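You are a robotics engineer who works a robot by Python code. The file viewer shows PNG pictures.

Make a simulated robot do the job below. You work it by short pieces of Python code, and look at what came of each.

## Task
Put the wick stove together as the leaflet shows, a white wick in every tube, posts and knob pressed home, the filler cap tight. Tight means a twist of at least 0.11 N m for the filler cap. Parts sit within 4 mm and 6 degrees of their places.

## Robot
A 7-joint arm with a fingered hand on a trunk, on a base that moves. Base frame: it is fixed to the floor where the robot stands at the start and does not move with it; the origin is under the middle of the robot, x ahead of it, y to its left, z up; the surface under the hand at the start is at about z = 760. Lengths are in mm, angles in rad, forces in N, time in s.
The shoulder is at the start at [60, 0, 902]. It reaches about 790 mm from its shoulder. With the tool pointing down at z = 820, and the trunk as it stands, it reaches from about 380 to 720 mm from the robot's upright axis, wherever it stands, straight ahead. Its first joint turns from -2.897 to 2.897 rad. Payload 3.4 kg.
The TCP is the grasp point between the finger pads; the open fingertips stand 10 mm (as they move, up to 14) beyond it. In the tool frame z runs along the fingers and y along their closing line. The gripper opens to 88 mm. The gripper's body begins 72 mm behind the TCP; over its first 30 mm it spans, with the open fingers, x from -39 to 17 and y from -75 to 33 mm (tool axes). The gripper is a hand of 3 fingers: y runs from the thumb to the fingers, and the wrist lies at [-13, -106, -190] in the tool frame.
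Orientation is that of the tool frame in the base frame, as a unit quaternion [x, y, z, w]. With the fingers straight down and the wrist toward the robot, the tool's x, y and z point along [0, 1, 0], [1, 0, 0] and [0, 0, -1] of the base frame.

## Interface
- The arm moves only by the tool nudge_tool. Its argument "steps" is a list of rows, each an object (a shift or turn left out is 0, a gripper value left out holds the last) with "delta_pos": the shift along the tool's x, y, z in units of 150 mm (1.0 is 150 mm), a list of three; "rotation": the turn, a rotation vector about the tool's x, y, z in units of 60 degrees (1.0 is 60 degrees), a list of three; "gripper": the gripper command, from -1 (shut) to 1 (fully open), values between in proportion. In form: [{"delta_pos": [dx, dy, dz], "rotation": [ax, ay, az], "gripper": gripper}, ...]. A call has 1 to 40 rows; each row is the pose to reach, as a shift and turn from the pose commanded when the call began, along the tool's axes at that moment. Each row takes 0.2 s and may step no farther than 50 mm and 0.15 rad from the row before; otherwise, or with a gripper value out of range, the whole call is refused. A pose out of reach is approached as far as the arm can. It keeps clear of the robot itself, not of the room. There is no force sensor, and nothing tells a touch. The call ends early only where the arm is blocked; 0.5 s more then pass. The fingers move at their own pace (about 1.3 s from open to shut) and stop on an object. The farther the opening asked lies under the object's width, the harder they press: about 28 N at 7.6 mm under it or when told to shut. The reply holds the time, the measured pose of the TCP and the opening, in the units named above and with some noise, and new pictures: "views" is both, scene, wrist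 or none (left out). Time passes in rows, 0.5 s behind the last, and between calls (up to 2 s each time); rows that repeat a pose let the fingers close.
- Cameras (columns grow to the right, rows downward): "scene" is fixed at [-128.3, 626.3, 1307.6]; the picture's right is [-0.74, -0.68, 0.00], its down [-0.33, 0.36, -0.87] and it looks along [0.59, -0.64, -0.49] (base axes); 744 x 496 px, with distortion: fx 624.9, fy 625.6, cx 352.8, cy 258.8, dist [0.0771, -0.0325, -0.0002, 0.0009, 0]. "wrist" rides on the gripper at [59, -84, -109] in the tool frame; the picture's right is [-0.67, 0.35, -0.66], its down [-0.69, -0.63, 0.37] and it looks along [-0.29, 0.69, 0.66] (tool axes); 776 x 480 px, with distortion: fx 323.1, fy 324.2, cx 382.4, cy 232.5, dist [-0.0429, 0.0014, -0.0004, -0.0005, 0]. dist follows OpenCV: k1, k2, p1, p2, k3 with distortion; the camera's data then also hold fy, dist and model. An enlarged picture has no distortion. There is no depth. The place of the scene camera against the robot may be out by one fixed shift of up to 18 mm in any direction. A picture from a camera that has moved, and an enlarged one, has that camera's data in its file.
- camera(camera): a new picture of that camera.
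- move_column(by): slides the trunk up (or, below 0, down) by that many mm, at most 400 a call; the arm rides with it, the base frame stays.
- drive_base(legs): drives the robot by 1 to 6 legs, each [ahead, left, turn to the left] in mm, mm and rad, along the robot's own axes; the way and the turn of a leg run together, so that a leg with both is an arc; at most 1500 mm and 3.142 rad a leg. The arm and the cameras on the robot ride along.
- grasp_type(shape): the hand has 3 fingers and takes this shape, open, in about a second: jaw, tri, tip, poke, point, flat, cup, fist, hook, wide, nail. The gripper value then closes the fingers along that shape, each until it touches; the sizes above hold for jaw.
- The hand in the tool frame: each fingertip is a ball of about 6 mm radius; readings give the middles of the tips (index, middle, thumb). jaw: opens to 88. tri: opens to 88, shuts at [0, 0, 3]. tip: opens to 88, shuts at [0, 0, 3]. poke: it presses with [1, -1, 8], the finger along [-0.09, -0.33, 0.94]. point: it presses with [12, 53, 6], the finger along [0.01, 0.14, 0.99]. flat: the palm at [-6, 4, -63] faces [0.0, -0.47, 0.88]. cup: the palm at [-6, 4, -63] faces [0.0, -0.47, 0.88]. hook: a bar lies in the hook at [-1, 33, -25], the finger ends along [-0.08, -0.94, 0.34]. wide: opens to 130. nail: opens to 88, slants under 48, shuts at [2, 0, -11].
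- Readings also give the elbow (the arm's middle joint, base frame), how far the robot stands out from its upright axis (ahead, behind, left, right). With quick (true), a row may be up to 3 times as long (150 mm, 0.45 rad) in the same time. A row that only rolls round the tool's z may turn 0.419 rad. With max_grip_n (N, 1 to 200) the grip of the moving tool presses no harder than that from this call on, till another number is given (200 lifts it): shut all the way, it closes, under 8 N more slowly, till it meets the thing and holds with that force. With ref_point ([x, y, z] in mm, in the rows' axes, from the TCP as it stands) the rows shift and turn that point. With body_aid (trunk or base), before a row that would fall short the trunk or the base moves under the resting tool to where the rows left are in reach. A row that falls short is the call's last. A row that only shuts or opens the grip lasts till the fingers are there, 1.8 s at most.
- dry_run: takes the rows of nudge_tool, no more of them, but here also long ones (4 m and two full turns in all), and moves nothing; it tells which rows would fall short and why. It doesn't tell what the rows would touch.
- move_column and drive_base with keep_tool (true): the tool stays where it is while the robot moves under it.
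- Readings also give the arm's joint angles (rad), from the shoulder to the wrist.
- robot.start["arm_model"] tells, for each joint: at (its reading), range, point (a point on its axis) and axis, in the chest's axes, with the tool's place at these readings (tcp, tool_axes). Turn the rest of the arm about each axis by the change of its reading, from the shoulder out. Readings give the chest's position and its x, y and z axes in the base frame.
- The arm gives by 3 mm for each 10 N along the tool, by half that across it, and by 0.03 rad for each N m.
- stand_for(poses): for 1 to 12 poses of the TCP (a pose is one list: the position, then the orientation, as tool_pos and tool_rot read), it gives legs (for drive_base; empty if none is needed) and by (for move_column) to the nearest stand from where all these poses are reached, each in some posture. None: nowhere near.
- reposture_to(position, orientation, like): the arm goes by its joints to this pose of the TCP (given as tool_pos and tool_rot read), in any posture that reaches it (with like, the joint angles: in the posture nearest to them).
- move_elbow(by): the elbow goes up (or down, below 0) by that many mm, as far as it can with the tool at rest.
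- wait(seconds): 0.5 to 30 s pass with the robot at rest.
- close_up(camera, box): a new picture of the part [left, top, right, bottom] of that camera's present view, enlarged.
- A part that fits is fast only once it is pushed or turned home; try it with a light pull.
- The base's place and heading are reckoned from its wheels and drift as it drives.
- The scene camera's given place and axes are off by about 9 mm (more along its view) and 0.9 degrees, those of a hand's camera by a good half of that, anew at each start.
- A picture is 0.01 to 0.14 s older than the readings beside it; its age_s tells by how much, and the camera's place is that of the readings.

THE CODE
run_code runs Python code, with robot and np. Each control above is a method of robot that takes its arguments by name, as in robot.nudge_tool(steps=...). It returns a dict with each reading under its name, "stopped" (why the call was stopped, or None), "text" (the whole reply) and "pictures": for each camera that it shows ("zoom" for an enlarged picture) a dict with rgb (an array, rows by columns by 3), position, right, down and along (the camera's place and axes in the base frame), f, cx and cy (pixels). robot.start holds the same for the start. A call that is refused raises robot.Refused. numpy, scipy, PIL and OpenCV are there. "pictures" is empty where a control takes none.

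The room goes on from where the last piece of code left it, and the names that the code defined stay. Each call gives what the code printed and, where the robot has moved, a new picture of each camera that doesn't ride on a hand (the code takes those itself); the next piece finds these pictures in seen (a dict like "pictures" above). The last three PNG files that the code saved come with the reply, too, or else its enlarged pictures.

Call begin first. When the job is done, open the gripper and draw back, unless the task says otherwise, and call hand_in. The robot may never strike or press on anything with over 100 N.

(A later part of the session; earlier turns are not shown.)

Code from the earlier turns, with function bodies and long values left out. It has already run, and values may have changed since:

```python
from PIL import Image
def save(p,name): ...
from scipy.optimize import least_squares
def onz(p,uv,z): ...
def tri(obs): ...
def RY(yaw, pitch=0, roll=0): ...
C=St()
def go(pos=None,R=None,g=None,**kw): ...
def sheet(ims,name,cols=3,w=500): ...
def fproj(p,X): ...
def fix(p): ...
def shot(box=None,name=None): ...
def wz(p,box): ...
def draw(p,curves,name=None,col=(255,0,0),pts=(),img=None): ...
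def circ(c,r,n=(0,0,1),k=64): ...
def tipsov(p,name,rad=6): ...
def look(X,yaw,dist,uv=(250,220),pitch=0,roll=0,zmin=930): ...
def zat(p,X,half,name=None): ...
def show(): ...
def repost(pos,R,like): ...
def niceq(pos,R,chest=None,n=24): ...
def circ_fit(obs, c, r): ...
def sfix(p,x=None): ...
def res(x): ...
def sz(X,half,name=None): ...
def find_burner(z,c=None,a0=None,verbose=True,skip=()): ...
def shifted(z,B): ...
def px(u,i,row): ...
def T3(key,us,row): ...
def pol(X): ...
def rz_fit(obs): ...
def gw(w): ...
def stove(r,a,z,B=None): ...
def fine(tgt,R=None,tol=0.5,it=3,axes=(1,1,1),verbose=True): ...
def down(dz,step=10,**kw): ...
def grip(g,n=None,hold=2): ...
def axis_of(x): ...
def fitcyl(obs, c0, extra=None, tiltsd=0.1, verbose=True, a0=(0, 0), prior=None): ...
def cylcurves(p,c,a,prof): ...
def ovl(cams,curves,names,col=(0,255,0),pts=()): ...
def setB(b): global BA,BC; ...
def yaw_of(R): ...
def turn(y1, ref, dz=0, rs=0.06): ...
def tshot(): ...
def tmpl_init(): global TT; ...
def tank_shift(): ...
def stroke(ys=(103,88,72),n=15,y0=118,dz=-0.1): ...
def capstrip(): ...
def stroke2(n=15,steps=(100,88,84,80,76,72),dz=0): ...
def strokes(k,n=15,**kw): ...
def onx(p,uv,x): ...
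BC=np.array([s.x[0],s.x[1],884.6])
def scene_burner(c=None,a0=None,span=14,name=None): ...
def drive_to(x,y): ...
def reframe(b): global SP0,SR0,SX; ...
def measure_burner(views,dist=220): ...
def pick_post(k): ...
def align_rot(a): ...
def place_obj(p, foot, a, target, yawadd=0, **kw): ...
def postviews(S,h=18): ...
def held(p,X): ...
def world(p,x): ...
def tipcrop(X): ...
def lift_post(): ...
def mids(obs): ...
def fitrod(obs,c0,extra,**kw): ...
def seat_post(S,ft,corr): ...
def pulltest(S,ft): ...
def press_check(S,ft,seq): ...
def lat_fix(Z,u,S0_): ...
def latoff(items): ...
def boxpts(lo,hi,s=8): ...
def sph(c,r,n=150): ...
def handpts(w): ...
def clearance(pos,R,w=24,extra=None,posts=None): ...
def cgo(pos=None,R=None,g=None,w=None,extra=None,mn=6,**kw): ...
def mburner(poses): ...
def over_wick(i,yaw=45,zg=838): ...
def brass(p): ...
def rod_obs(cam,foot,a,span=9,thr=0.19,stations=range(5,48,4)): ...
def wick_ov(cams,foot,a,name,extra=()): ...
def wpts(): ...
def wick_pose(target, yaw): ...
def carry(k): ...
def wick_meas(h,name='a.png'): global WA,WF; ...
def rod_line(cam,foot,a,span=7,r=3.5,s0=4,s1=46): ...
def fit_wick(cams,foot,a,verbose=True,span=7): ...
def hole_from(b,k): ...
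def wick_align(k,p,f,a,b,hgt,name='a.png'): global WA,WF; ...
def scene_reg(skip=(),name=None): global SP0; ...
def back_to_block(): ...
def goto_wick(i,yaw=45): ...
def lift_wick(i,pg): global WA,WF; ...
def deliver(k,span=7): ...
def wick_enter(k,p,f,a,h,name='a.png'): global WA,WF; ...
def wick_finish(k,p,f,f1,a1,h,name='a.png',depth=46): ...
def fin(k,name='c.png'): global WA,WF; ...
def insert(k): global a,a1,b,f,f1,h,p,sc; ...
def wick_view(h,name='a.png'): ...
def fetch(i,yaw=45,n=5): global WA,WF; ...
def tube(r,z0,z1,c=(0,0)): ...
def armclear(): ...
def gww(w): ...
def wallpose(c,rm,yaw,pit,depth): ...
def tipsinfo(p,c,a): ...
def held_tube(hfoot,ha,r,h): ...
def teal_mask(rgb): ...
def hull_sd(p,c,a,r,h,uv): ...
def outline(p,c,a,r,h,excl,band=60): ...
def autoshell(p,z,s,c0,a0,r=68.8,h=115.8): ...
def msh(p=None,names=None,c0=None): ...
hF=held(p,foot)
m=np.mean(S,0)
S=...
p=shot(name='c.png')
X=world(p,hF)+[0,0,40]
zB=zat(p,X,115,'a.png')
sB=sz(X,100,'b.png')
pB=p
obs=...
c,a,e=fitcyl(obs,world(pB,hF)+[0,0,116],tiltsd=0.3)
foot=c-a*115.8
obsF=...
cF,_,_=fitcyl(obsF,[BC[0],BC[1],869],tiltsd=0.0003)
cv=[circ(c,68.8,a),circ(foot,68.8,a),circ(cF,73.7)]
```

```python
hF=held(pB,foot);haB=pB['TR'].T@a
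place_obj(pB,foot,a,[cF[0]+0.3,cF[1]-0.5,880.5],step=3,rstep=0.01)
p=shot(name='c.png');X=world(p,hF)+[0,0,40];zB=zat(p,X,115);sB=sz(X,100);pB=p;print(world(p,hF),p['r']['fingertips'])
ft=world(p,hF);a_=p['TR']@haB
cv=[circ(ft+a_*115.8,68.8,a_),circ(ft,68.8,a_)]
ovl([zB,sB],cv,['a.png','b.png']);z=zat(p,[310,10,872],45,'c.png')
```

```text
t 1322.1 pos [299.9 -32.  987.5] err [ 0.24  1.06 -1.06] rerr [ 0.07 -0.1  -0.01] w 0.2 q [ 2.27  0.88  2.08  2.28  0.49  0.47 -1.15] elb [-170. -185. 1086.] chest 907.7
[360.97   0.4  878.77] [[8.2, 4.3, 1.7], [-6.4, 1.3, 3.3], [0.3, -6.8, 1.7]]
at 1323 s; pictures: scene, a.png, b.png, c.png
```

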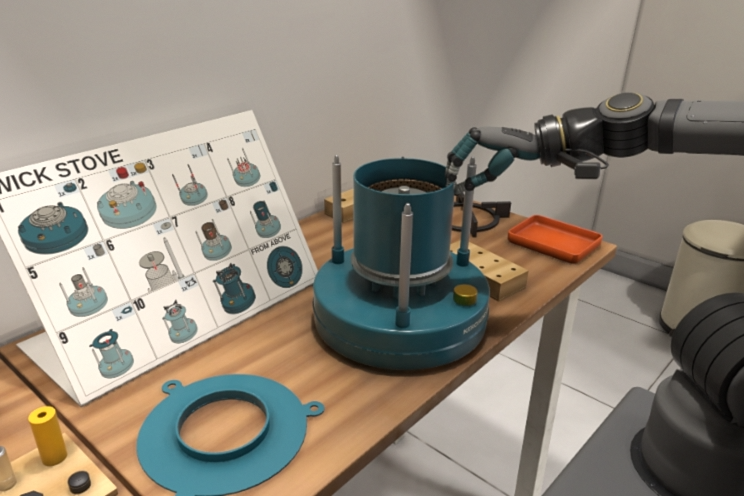

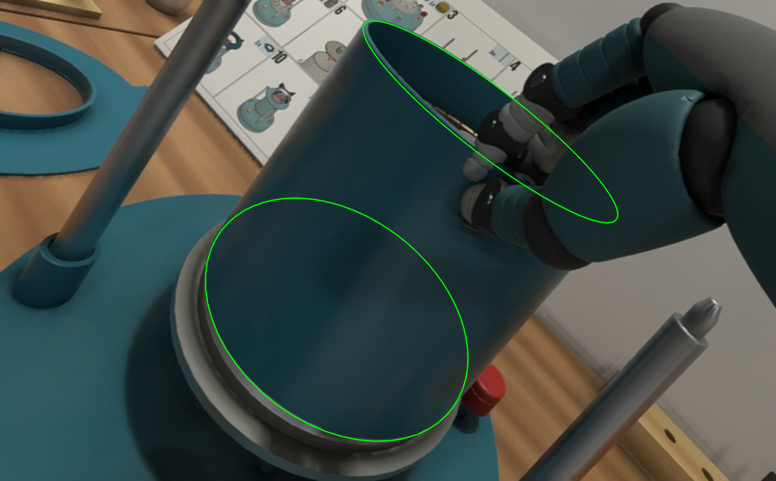

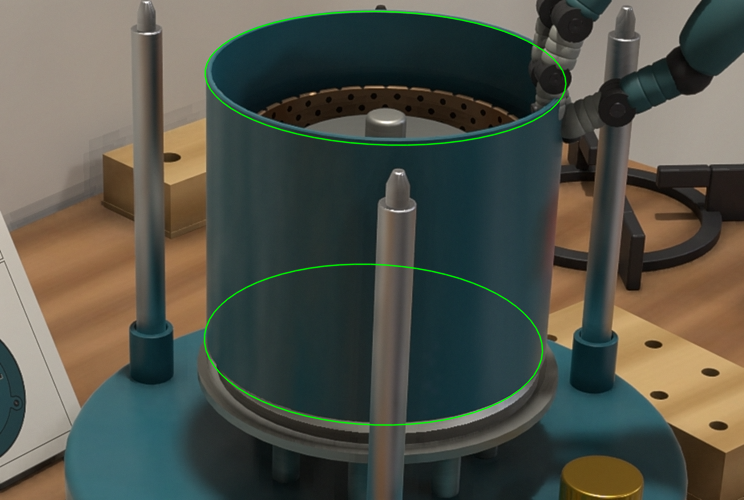

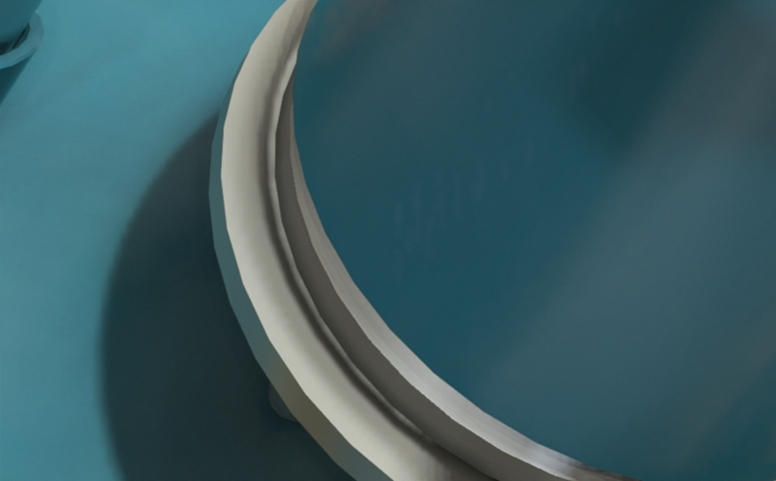

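```python
for dz in (5,3,2,1.5):
    down(dz,step=3,verbose=False);p=shot();print(round(C.pos[2],1),p['T']-C.pos,world(p,hF),p['r']['fingertips'])
armclear()
X=world(p,hF)+[0,0,40];zB=zat(p,X,115,'a.png');sB=sz(X,100);pB=p
cv=[circ([BC[0],BC[1],869+115.8],68.8),circ([BC[0],BC[1],869],68.8)]
ovl([sB],cv,['b.png']);z=zat(p,[310,10,872],45,'c.png')
```

```text
983.6 [-0.73  0.95 -0.33] [360.31   0.6  874.09] [[7.2, 3.8, 2.1], [-6.4, 1.3, 3.3], [0.3, -6.8, 1.7]]
980.6 [ 0.53  0.6  -0.11] [361.61   0.29 871.34] [[7.2, 3.8, 2.1], [-6.4, 1.3, 3.3], [0.3, -6.8, 1.7]]
978.6 [-1.15  0.42 -0.15] [360.02   0.13 869.36] [[6.6, 4.7, 2.1], [-6.4, 1.3, 3.3], [0.3, -6.8, 1.7]]
977.1 [-0.21  0.37  0.36] [361.04   0.08 868.42] [[7.3, 3.7, 2.1], [-6.4, 1.3, 3.3], [-0.3, -5.0, 2.2]]
arm axis to posts [238, 171, 74]
at 1328 s; pictures: scene, a.png, b.png, c.png
```

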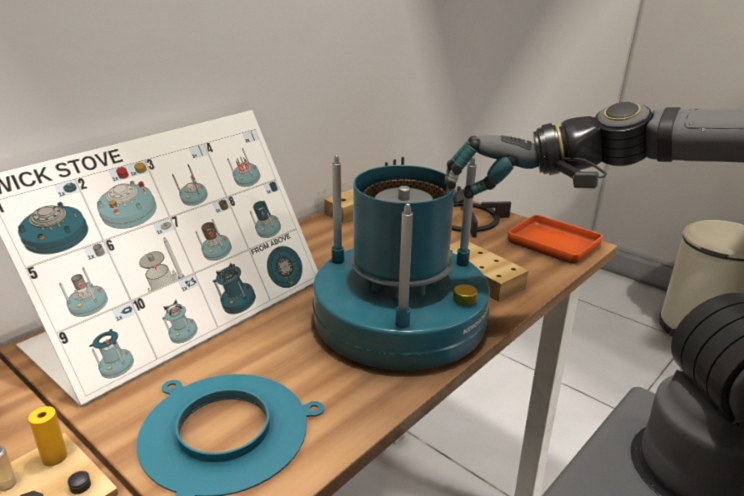

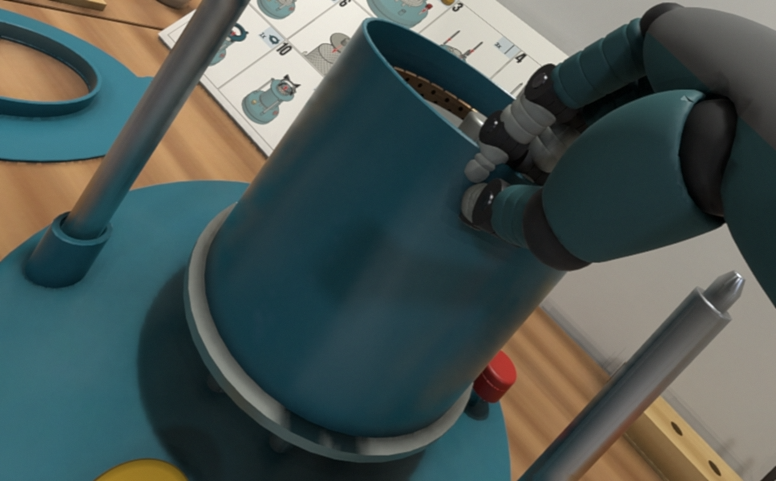

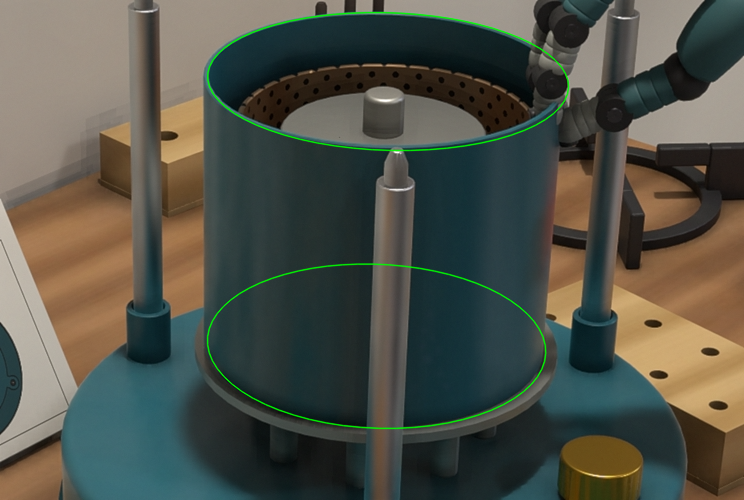

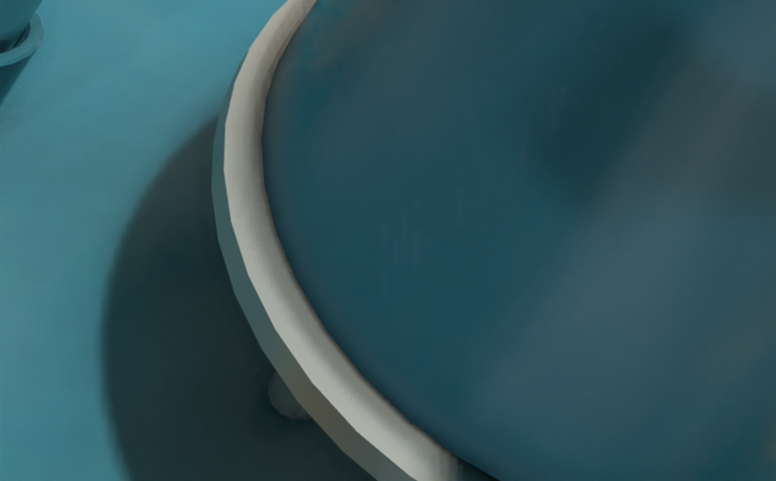

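```python
grip(gw(20),None,3)
p=shot();z=zat(p,p['T'],35,'c.png')
ok=p['r']['fingertips'][0][1]>11 and p['r']['fingertips'][1][1]>11
if ok:
    down(-25,step=5,verbose=False)
    cgo(C.pos+[0,0,70],step=15,verbose=False)
    R=RY(10,0);tp=np.array([335,0,1090.])
    cgo(tp,RY(20,-10),step=15,verbose=False)
    r=robot.move_column(by=110,keep_tool=True);C.last=r
    q=niceq(tp,R);repost(tp,R,q)
    p=shot();zB=zat(p,BC+[0,0,60],90);sB=sz(BC+[0,0,50],100);pB=p
    cv=[circ([BC[0],BC[1],869+115.8],68.8),circ([BC[0],BC[1],966.5],57.8),circ(BC+[0,0,77],39.4),circ([BC[0],BC[1],869],68.8)]
    ovl([zB,sB],cv,['a.png','b.png'],pts=[stove(111.4,t,1003.5) for t in (0,120,240)])
```

```text
grip w 17.4 [[6.8, 15.3, 4.1], [-6.8, 15.9, 3.7], [-0.5, -16.5, 2.9]]
t 1341.2 pos [ 334.2   -0.2 1089.7] err [-0.8 -0.2 -0.3] rerr [-0.07 -0.09 -0.18] w 17.4 q [ 0.09 -0.17  0.04  1.85  0.19  0.84 -0.3 ] elb [ -79.  -16. 1280.] chest 1017.7
at 1342 s; pictures: scene, c.png, a.png, b.png
```

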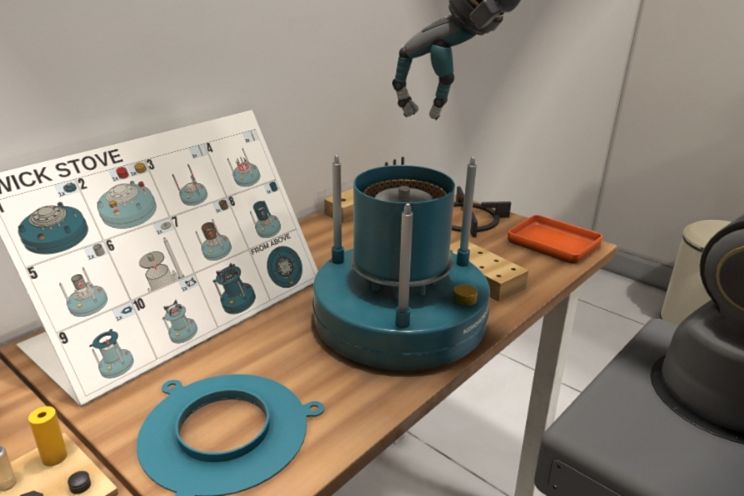

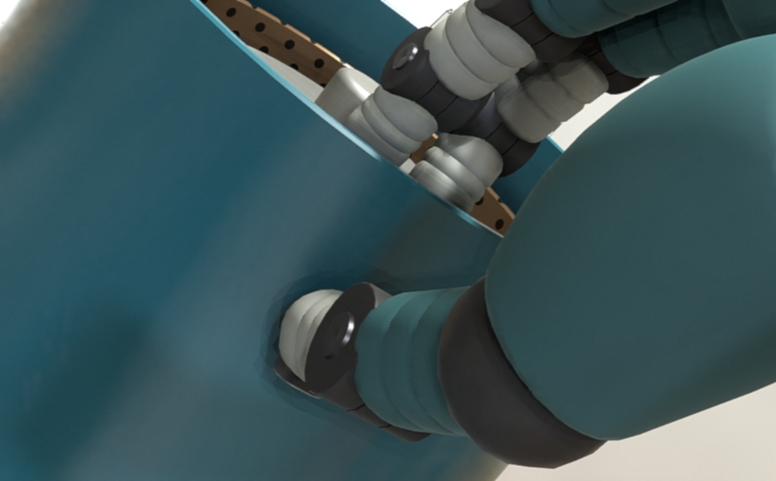

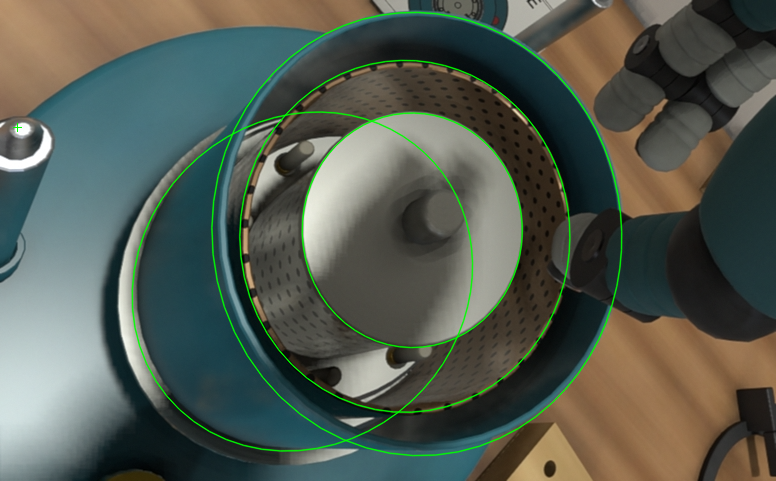

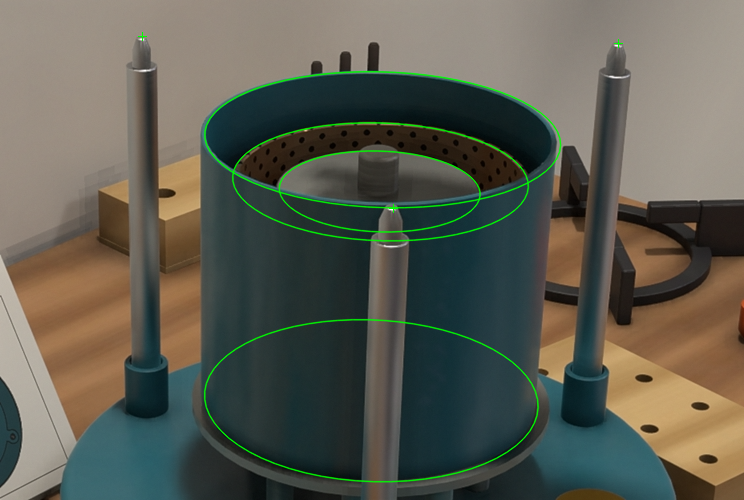

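```python
P0=np.array([362,324,765.])
cgo([330,200,1080],RY(0),verbose=False)
cgo([350,255,900],RY(0))
p=shot();pP1=p;zP1=zat(p,P0,125,'a.png')
sP=sz(P0+[0,-5,0],100,'b.png')
cgo([320,290,880],RY(-40),verbose=False);armclear()
p=shot();pP2=p;zP2=zat(p,P0,120,'c.png')
```

```text
t 1345.4 pos [348.7 254.7 900.3] err [-1.3 -0.3  0.3] rerr [0. 0. 0.] w 17.4 q [-0.32  0.43  0.44  1.8  -1.03  0.67  1.43] elb [  60.   39. 1243.] chest 1017.7
arm axis to posts [318, 204, 369]
at 1348 s; pictures: scene, a.png, b.png, c.png
```

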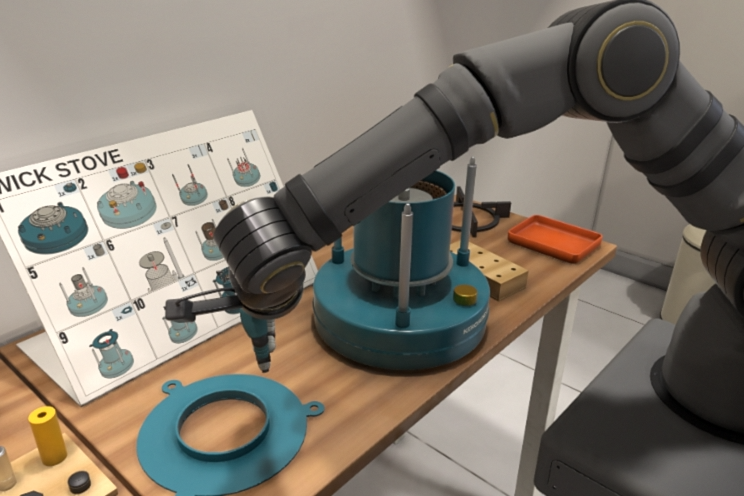

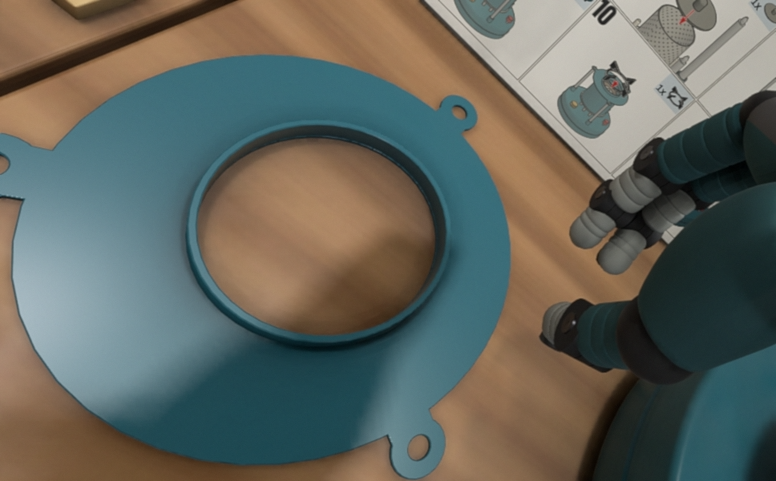

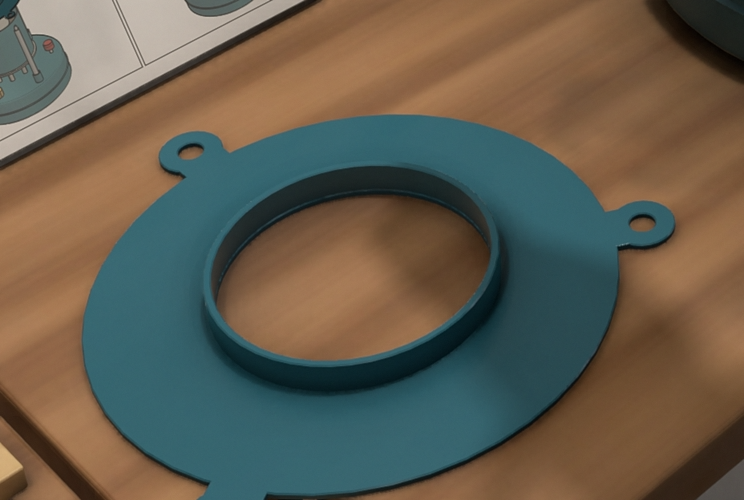

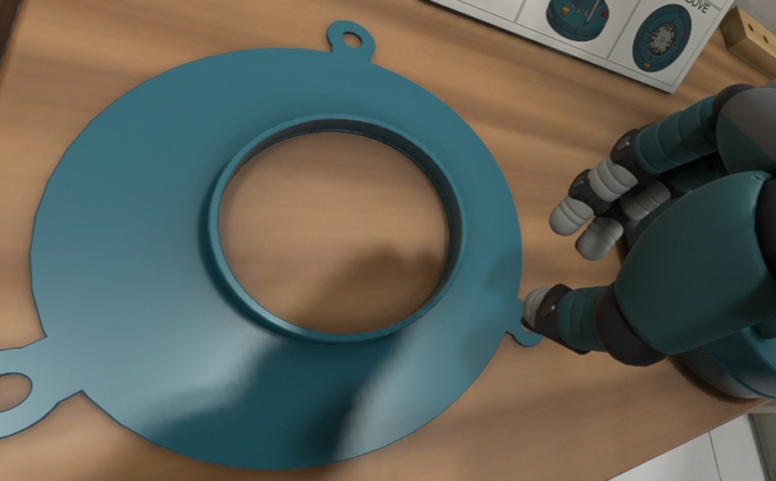

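```python
obs=[(zP1,'c',0,'ro',[(188,235),(205,175),(250,135),(320,120),(385,135),(435,180),(451,235),(425,295),(375,332),(310,342),(250,325),(205,285)]),
(zP2,'c',0,'ro',[(209,220),(228,165),(275,127),(335,114),(400,132),(450,180),(467,235),(440,295),(390,332),(335,341),(275,326),(228,282)]),
(sP,'c',0,'ro',[(203,288),(225,230),(290,180),(380,160),(450,175),(490,210),(501,250),(470,310),(400,353),(325,367),(255,355),(215,322)]),
(zP1,'c',0,'ri',[(196,235),(320,125),(446,235),(310,335)]),(zP2,'c',0,'ri',[(217,220),(335,119),(461,235),(335,335)]),(sP,'c',0,'ri',[(211,285),(380,165),(493,248),(325,361)]),
(zP1,'c','hd','rd',[(12,270),(75,130),(170,68),(270,55),(380,80),(480,165),(511,260),(485,350),(330,455),(240,464),(130,435),(40,350)]),
(zP2,'c','hd','rd',[(31,260),(70,140),(160,72),(270,47),(420,85),(495,165),(522,260),(470,380),(380,445),(270,467),(160,446)]),
(sP,'c','hd','rd',[(82,335),(110,250),(280,132),(400,114),(520,135),(595,195),(610,320),(540,415),(420,478),(330,493),(150,460),(100,405)])]
cP,aP,eP=fitcyl(obs,[362,324,772],{'ro':52,'ri':49,'hd':10,'rd':97},tiltsd=0.0003)
zt=cP[2]-eP[2]
for nm,us in (('A',[(zP1,(459,113)),(zP2,(352,40)),(sP,(191,152))]),('B',[(zP1,(419,447)),(sP,(643,223))]),('C',[(zP2,(5,392))])):
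    for cam,u in us:
        X=onz(cam,u,zt);v=X-cP;print(nm,X.round(1),'r %.1f ang %.2f'%(np.hypot(*v[:2]),np.degrees(np.arctan2(v[1],v[0]))))
print(np.linalg.norm(onz(sP,(629,224),zt)-onz(sP,(657,222),zt)),np.linalg.norm(onz(zP1,(408,449),zt)-onz(zP1,(430,445),zt)))
```

```text
top [367.52 322.45 775.81] tilt deg [-0.  0.] {'ro': np.float64(54.42), 'ri': np.float64(51.81), 'hd': np.float64(12.86), 'rd': np.float64(99.01)} rms mm 0.72 max 2.38
A [477.9 322.9 763. ] r 110.4 ang 0.23
A [477.7 322.  763. ] r 110.1 ang -0.22
A [478.1 323.1 763. ] r 110.6 ang 0.32
B [312.4 226.6 763. ] r 110.6 ang -119.88
B [311.3 225.5 763. ] r 112.1 ang -120.10
C [311.5 417.9 763. ] r 110.7 ang 120.40
11.024058537489244 10.289497059016108
at 1348 s; pictures: none, as the robot has not moved
```

```python
cP=np.array([367.3,322.2,775.8])
r=robot.grasp_type(shape='wide');C.last=r
R=RY(-15);tp=np.array([cP[0],cP[1],767.8])+R@[1,0,0]
cgo(tp+[0,0,40],R,gww(120))
grip(gww(120),None,2)
p=fine(tp+[0,0,22]);z=zat(p,cP,80)
draw(z,[circ(cP,54.3),circ(cP-[0,0,12.9],99)],'c.png',(0,255,0))
down(22,step=5);p=shot();print(p['T']-tp,p['T']-C.pos)
z=zat(p,cP,80,'a.png');s=sz(cP+[0,0,10],80,'b.png')
```

```text
t 1350.6 pos [368.4 322.  809.5] err [ 0.84 -1.17  1.7 ] rerr [-0.14  0.18  0.05] w 121.0 q [-0.61  0.88  0.32  1.38 -1.13  0.9   1.78] elb [ 111.  117. 1157.] chest 1016.5
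grip w 120.7 [[4.5, 65.1, -8.1], [-8.6, 65.3, -7.2], [0.0, -66.1, -8.1]]
fine 3 T [367.69 323.86 789.29] e [-0.13 -0.69  0.51] off [0.18 0.03 0.79] tilt [ 0.22  0.1  -0.11]
t 1356.3 pos [368.  324.8 767. ] err [0.5  0.98 0.5 ] rerr [ 0.18  0.14 -0.11] w 120.7 q [-0.64  0.98  0.27  1.35 -1.17  0.84  1.85] elb [ 115.  130. 1133.] chest 1016.5
[ 0.69  1.33 -1.24] [0.75 0.67 0.06]
at 1357 s; pictures: scene, c.png, a.png, b.png
```

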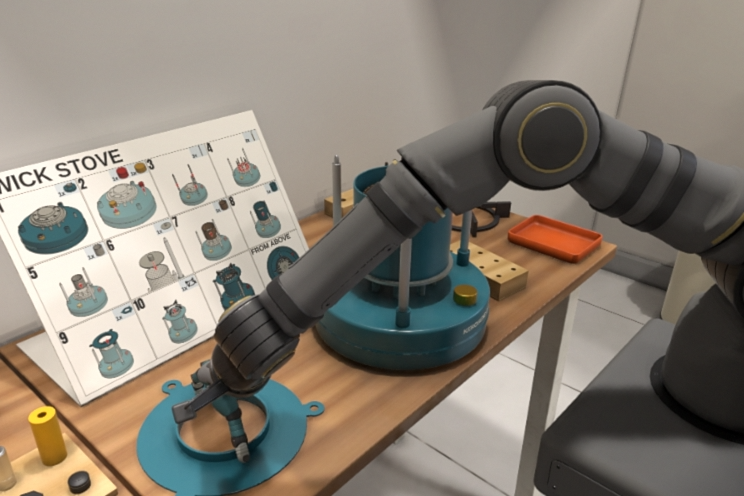

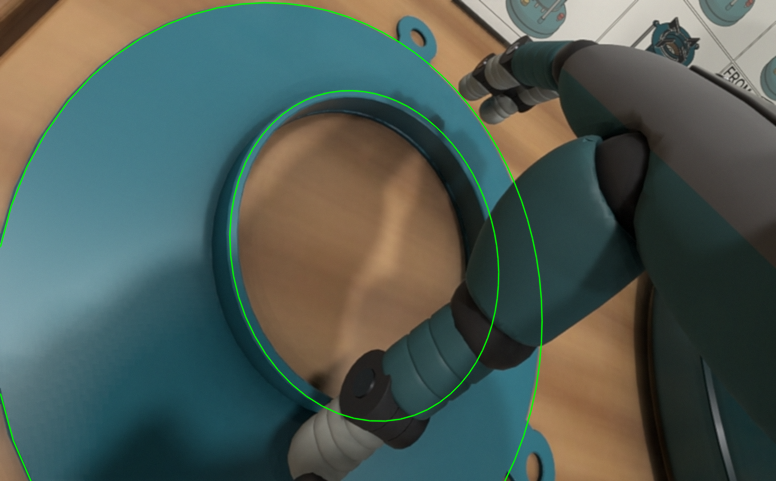

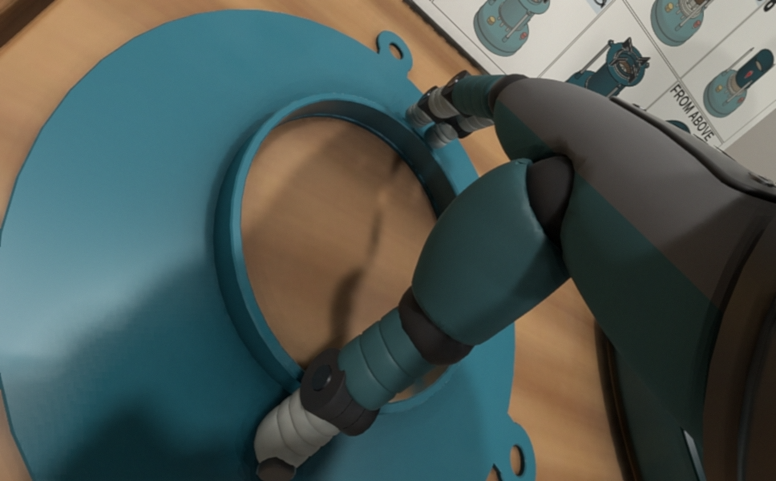

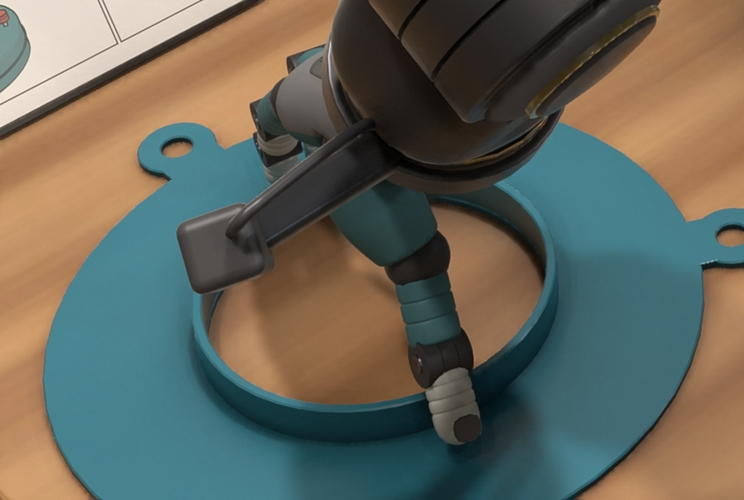

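```python
go(C.pos+[-0.5,-1.2,1.3],verbose=False)
grip(gww(110),15,2)
grip(-1,15,3)
p=shot();print(p['T']-tp,p['T']-C.pos);z0=zat(p,p['T'],80)
down(-12,step=3)
ims=[z0['rgb']]
for i in range(3):
    p=shot();z=zat(p,p['T'],80);ims.append(z['rgb']);print(p['T']-C.pos,p['r']['fingertips'],p['r']['t'])
    if i<2:robot.wait(seconds=2)
sheet(ims,'a.png',2,640);s=sz(p['T']+[0,0,0],100,'b.png')
```

```text
grip w 110.5 [[4.8, 58.8, -4.5], [-9.2, 59.4, -3.9], [0.2, -59.0, -3.2]]
grip w 107.9 [[5.7, 58.1, -3.2], [-10.3, 59.3, -1.3], [-0.4, -57.9, -2.8]]
[0.32 0.27 1.69] [0.88 0.81 1.7 ]
t 1361.7 pos [366.8 323.1 778.3] err [-0.2   0.48 -1.5 ] rerr [ 0.02  0.16 -0.11] w 107.4 q [-0.63  0.94  0.28  1.37 -1.16  0.85  1.84] elb [ 114.  126. 1145.] chest 1016.4
[ 2.11 -0.81  0.31] [[5.7, 58.1, -3.2], [-8.6, 58.7, -1.9], [-0.4, -57.9, -2.8]] 1362.2
[ 2.13 -0.81  0.32] [[5.7, 58.1, -3.2], [-8.6, 58.7, -1.9], [-0.4, -57.9, -2.8]] 1364.7
[ 2.13 -0.8   0.32] [[5.7, 58.1, -3.2], [-9.6, 58.4, -2.0], [-0.4, -57.9, -2.8]] 1367.2
at 1367 s; pictures: scene, a.png, b.png
```

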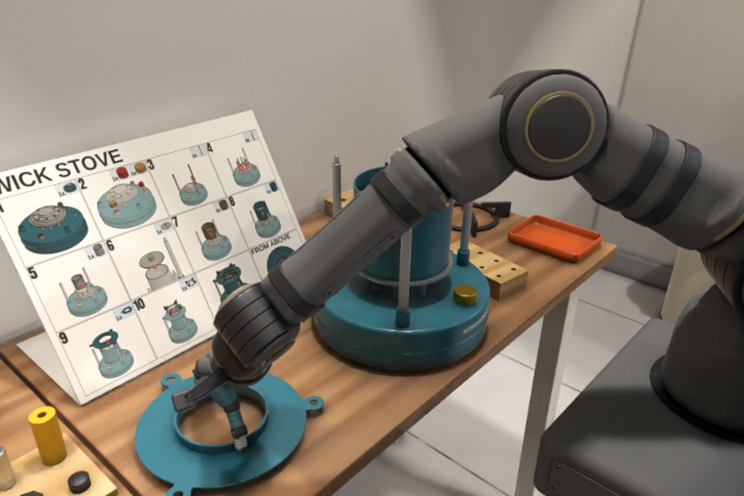

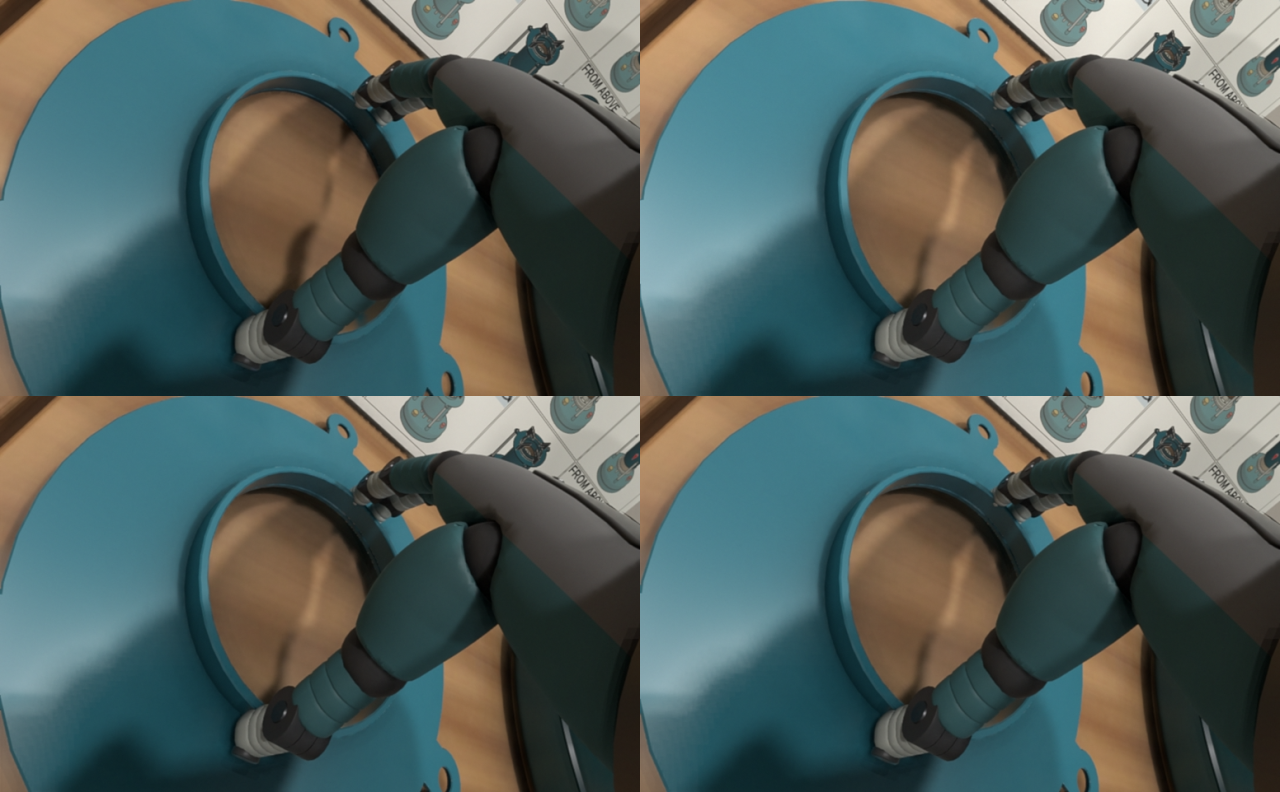

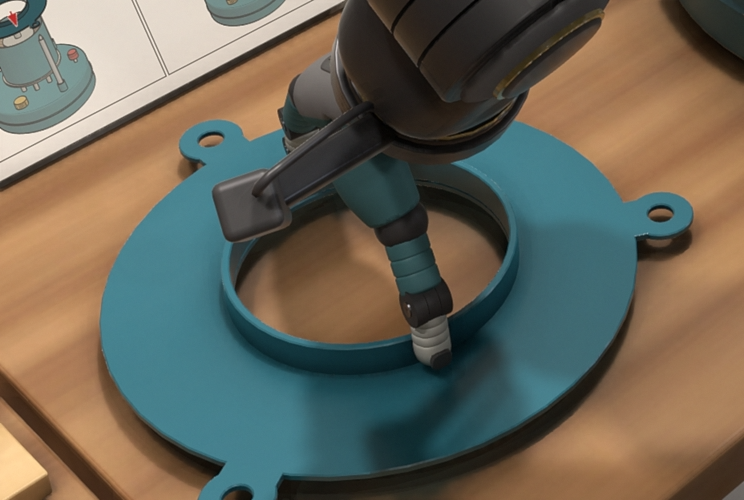

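```python
EX=np.vstack([tube(r_,5,8) for r_ in (70,85,99,110,122)])
cgo([367,322,1040],extra=EX,step=15,verbose=False);print(C.last['fingertips'])
R=RY(-4.6)
cgo([BC[0],BC[1]+1,1040],R,extra=EX,step=15,rstep=0.03);print(C.last['fingertips'])
cgo([BC[0],BC[1]+1,1021],R,extra=EX,step=6,mn=4)
p=shot(name='c.png');pB=p
zB=zat(p,p['T']+[30,15,0],85,'a.png');sB=sz(p['T']-[0,0,10],85,'b.png')
```

```text
[[5.7, 58.1, -3.2], [-9.1, 58.2, -2.0], [-0.4, -57.9, -2.8]]
t 1376.2 pos [ 359.7    0.8 1041.8] err [1.1  0.15 1.8 ] rerr [ 0.07 -0.25 -0.34] w 107.0 q [ 0.1  -0.08  0.13  1.92 -0.11  0.66  0.19] elb [ -55.  -16. 1281.] chest 1017.2
[[5.7, 58.1, -3.2], [-9.1, 58.2, -2.0], [0.3, -57.1, -2.8]]
t 1377.5 pos [ 359.8    0.2 1020.5] err [ 1.2  -0.45 -0.5 ] rerr [ 0.07 -0.25 -0.02] w 107.0 q [ 0.1  -0.07  0.13  1.98 -0.11  0.59  0.19] elb [ -50.  -15. 1280.] chest 1017.2
at 1378 s; pictures: scene, c.png, a.png, b.png
```

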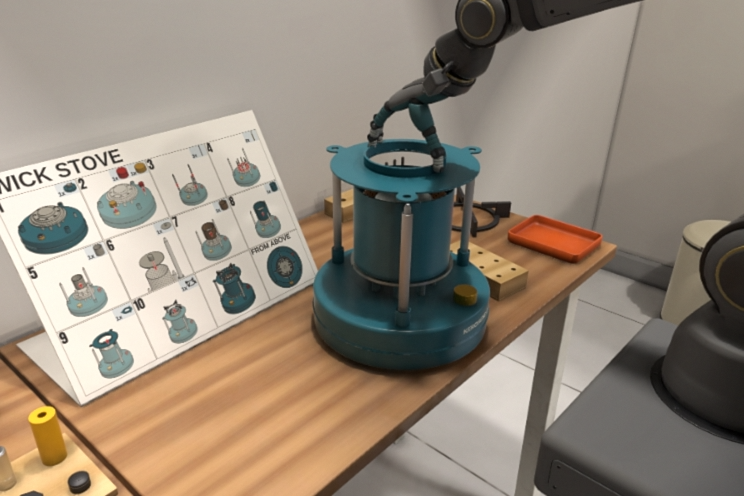

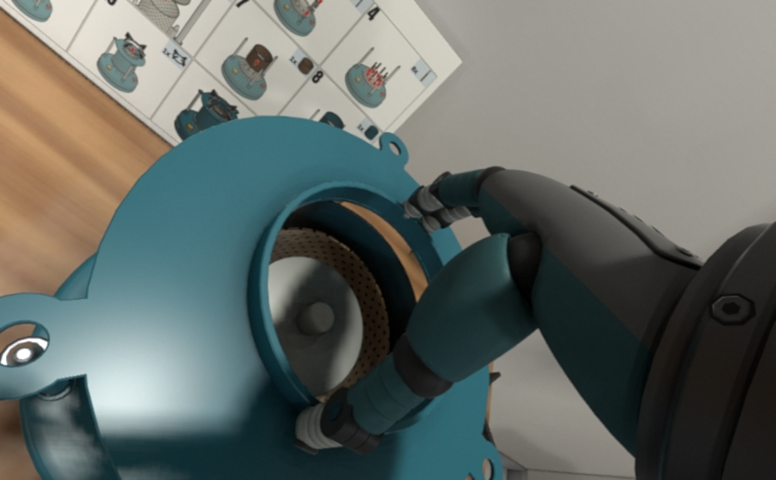

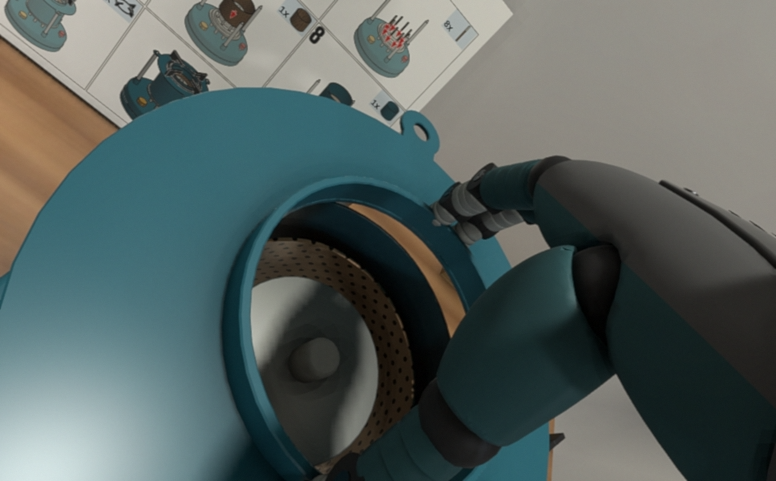

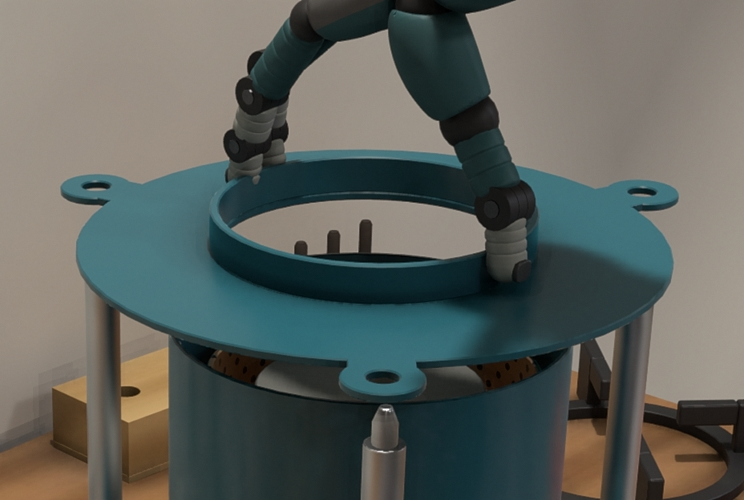

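```python
LG=[stove(111.4,t,1016) for t in (0,120,240)]
w0=wz(pB,[329,109,459,189]);w1=wz(pB,[0,300,130,380]);w2=wz(pB,[422,400,552,480])
s_=[sz(X-[0,0,8],22) for X in LG]
def grid2(ims,name):
    H=max(i.shape[0] for i in ims);Wd=max(i.shape[1] for i in ims)
    out=np.zeros((H*((len(ims)+1)//2),Wd*2,3),np.uint8)
    for k,i in enumerate(ims):out[(k//2)*H:(k//2)*H+i.shape[0],(k%2)*Wd:(k%2)*Wd+i.shape[1]]=i
    Image.fromarray(out).save(name);print(H,Wd)
grid2([w0['rgb'],w1['rgb']],'a.png');grid2([w2['rgb'],s_[1]['rgb']],'b.png');grid2([s_[0]['rgb'],s_[2]['rgb']],'c.png')
```

```text
481 776
500 776
500 744
at 1378 s; pictures: a.png, b.png, c.png
```

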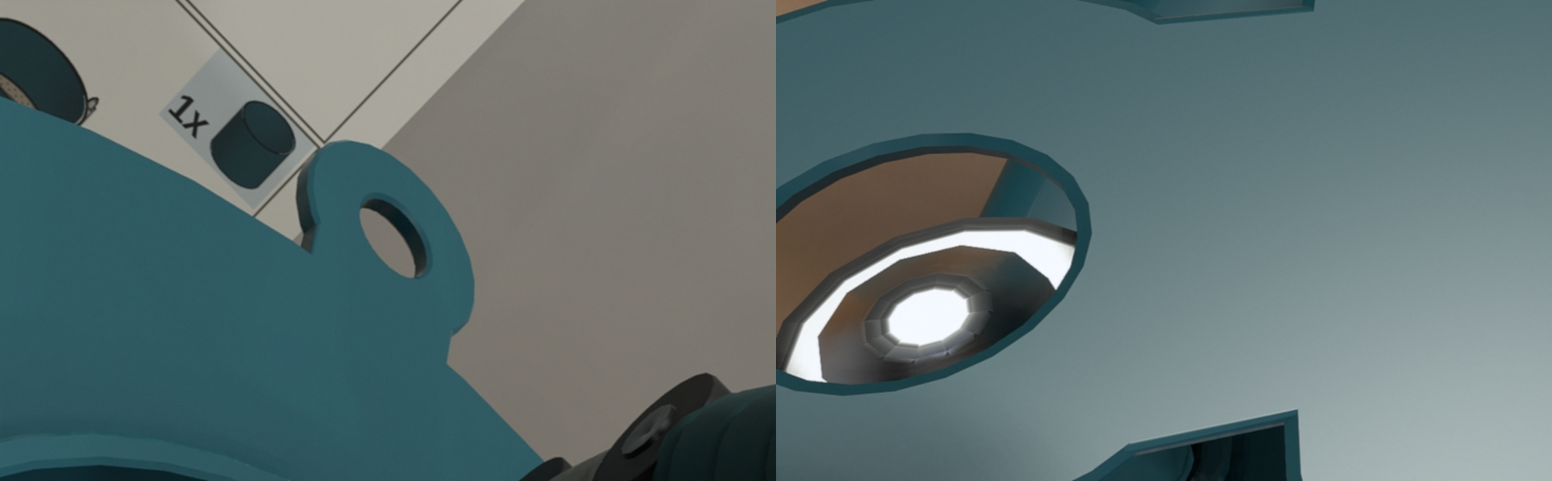

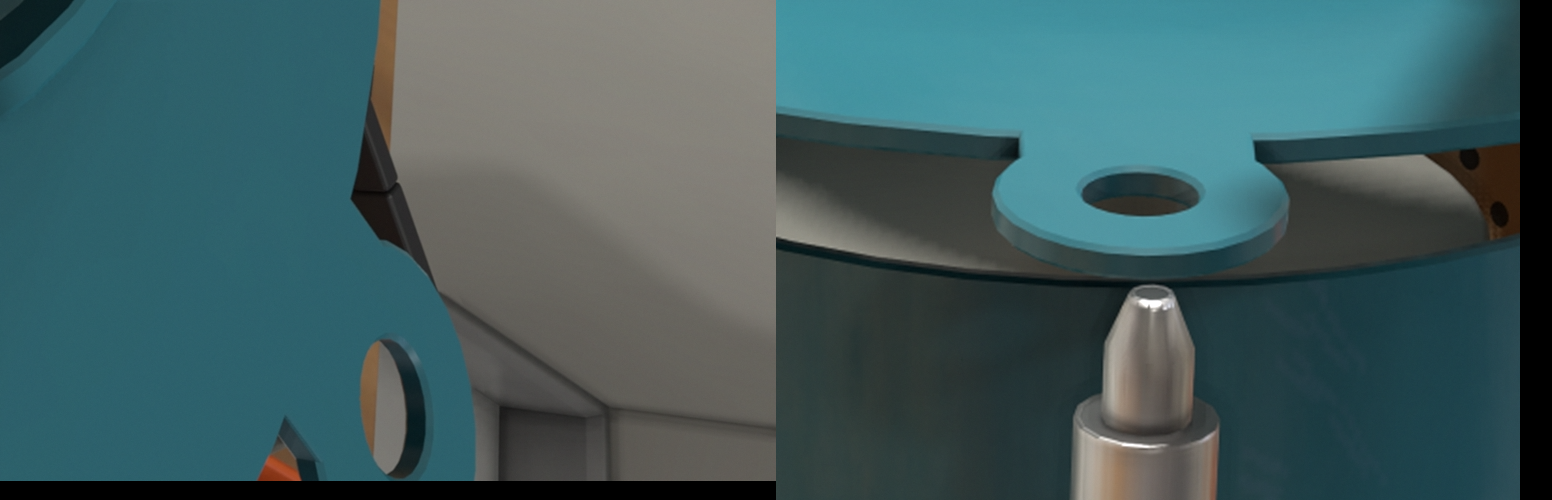

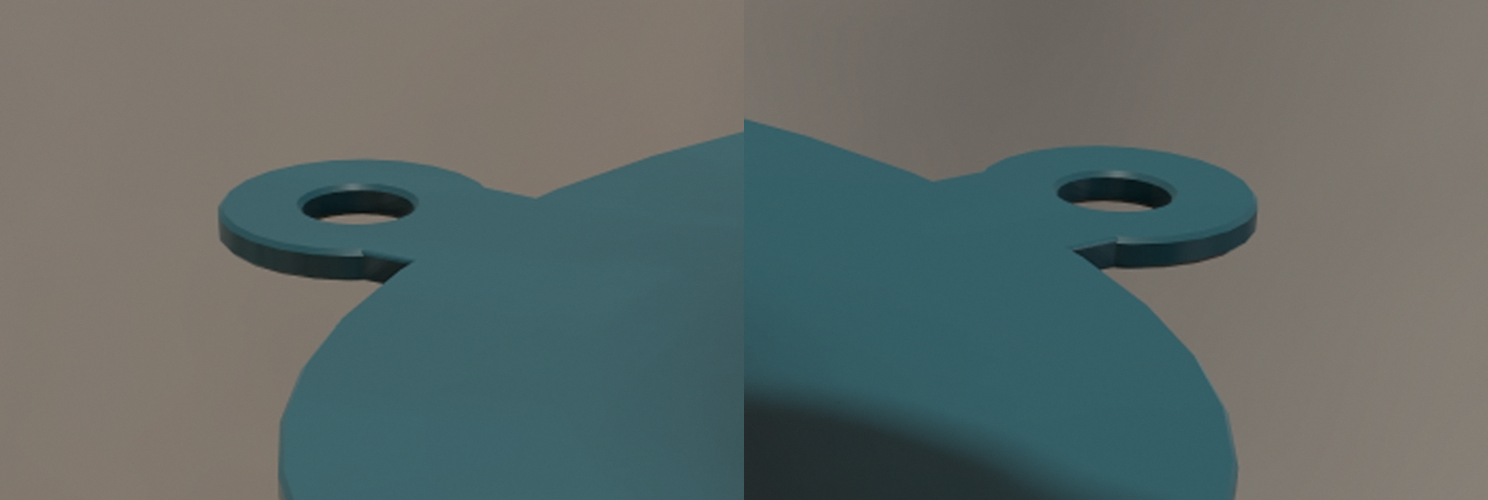

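```python
c1=np.mean([onz(w1,u,1016) for u in [(315,232),(174,133),(66,396),(247,349),(10,196)]],0)
f=circ_fit([(w1,[(315,232),(174,133),(66,396),(247,349),(10,196),(290,170),(170,378),(90,153)])],[c1[0],c1[1],1016],5.5) if False else None
def holefit(cam,us,z):
    P=np.array([onz(cam,u,z)[:2] for u in us]);s=least_squares(lambda x:np.linalg.norm(P-x[:2],axis=1)-x[2],[*P.mean(0),5]);return s.x
h=holefit(w1,[(315,232),(174,133),(66,396),(247,349),(10,196),(290,170),(170,378),(90,153)],1016);print(h)
u1=fproj(w1,np.r_[h[:2],1016])[0]
L=[tri([(w0,(395,235)),(s_[0],(358,204))]),tri([(w1,u1),(s_[1],(365,191))]),tri([(w2,(395,405)),(s_[2],(371,191))])]
pin1=tri([(w1,(153,317)),(s_[1],(376,293))])
for l,t in zip(L,(0,120,240)):print(l,l[0]-stove(111.4,t,1003.5))
print(pin1,pin1[0]-stove(111.4,120,1003.5))
Lx=np.array([l[0] for l in L]);print([np.linalg.norm(Lx[i]-Lx[i-1]) for i in range(3)],111.4*3**.5)
```

```text
[288.47  83.54   5.41]
(array([ 471.1 ,   19.67, 1012.69]), [0.04, 0.04]) [ 2.92 -0.05  9.19]
(array([ 288.73,   84.14, 1013.04]), [0.15, 0.15]) [ 2.3  -0.38  9.54]
(array([ 323.57, -105.6 , 1013.43]), [0.18, 0.18]) [ 2.37 -0.31  9.93]
(array([ 287.49,   83.56, 1003.47]), [0.11, 0.11]) [ 1.06 -0.95 -0.03]
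[np.float64(193.5372579709483), np.float64(193.42376011815), np.float64(192.90204015948422)] 192.95045996317293
at 1378 s; pictures: none, as the robot has not moved
```

```python
T0=pB['T'].copy();tg=T0+[-1.3,-0.6,-5]
p=fine(tg,axes=(1,1,1),tol=0.5,it=3)
for dz in (5,4,3,2,1.5):
    down(dz,step=3,verbose=False);p=shot();print(round(C.pos[2],1),p['T']-C.pos,'plate bottom',round(1010.3+p['T'][2]-T0[2],1),(p['T']-tg)[:2],p['r']['fingertips'])
    if (p['T']-C.pos)[2]>3.2:break
save(p,'c.png');s=sz(p['T']-[0,0,10],85,'b.png')
s_=[sz(stove(111.4,t,995),22) for t in (0,120,240)];sheet([x['rgb'] for x in s_],'a.png',3,480)
```

```text
fine 3 T [ 358.39   -2.02 1015.89] e [-0.14  0.83  0.06] off [ 0.58 -1.56  0.33] tilt [ 0.1  -0.28 -0.05]
1010.6 [ 0.37 -0.91  0.76] plate bottom 1000.7 [-0.07 -0.18] [[5.7, 58.1, -3.2], [-9.1, 58.2, -2.0], [0.3, -57.1, -2.8]]
1006.6 [-0.84 -0.45 -0.09] plate bottom 995.8 [-1.27  0.28] [[5.7, 58.1, -3.2], [-9.1, 58.2, -2.0], [0.3, -57.1, -2.8]]
1003.6 [ 0.12 -0.46  0.4 ] plate bottom 993.3 [-0.32  0.27] [[5.7, 58.1, -3.2], [-9.1, 58.2, -2.0], [0.3, -57.1, -2.8]]
1001.6 [-0.3   0.28  0.7 ] plate bottom 991.6 [-0.74  1.01] [[5.7, 58.1, -3.2], [-9.1, 58.2, -2.0], [0.3, -57.1, -2.8]]
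1000.1 [ 0.4  -0.26  1.  ] plate bottom 990.4 [-0.04  0.48] [[5.7, 58.1, -3.2], [-9.1, 58.2, -2.0], [0.2, -57.6, -2.1]]
at 1387 s; pictures: scene, c.png, b.png, a.png
```

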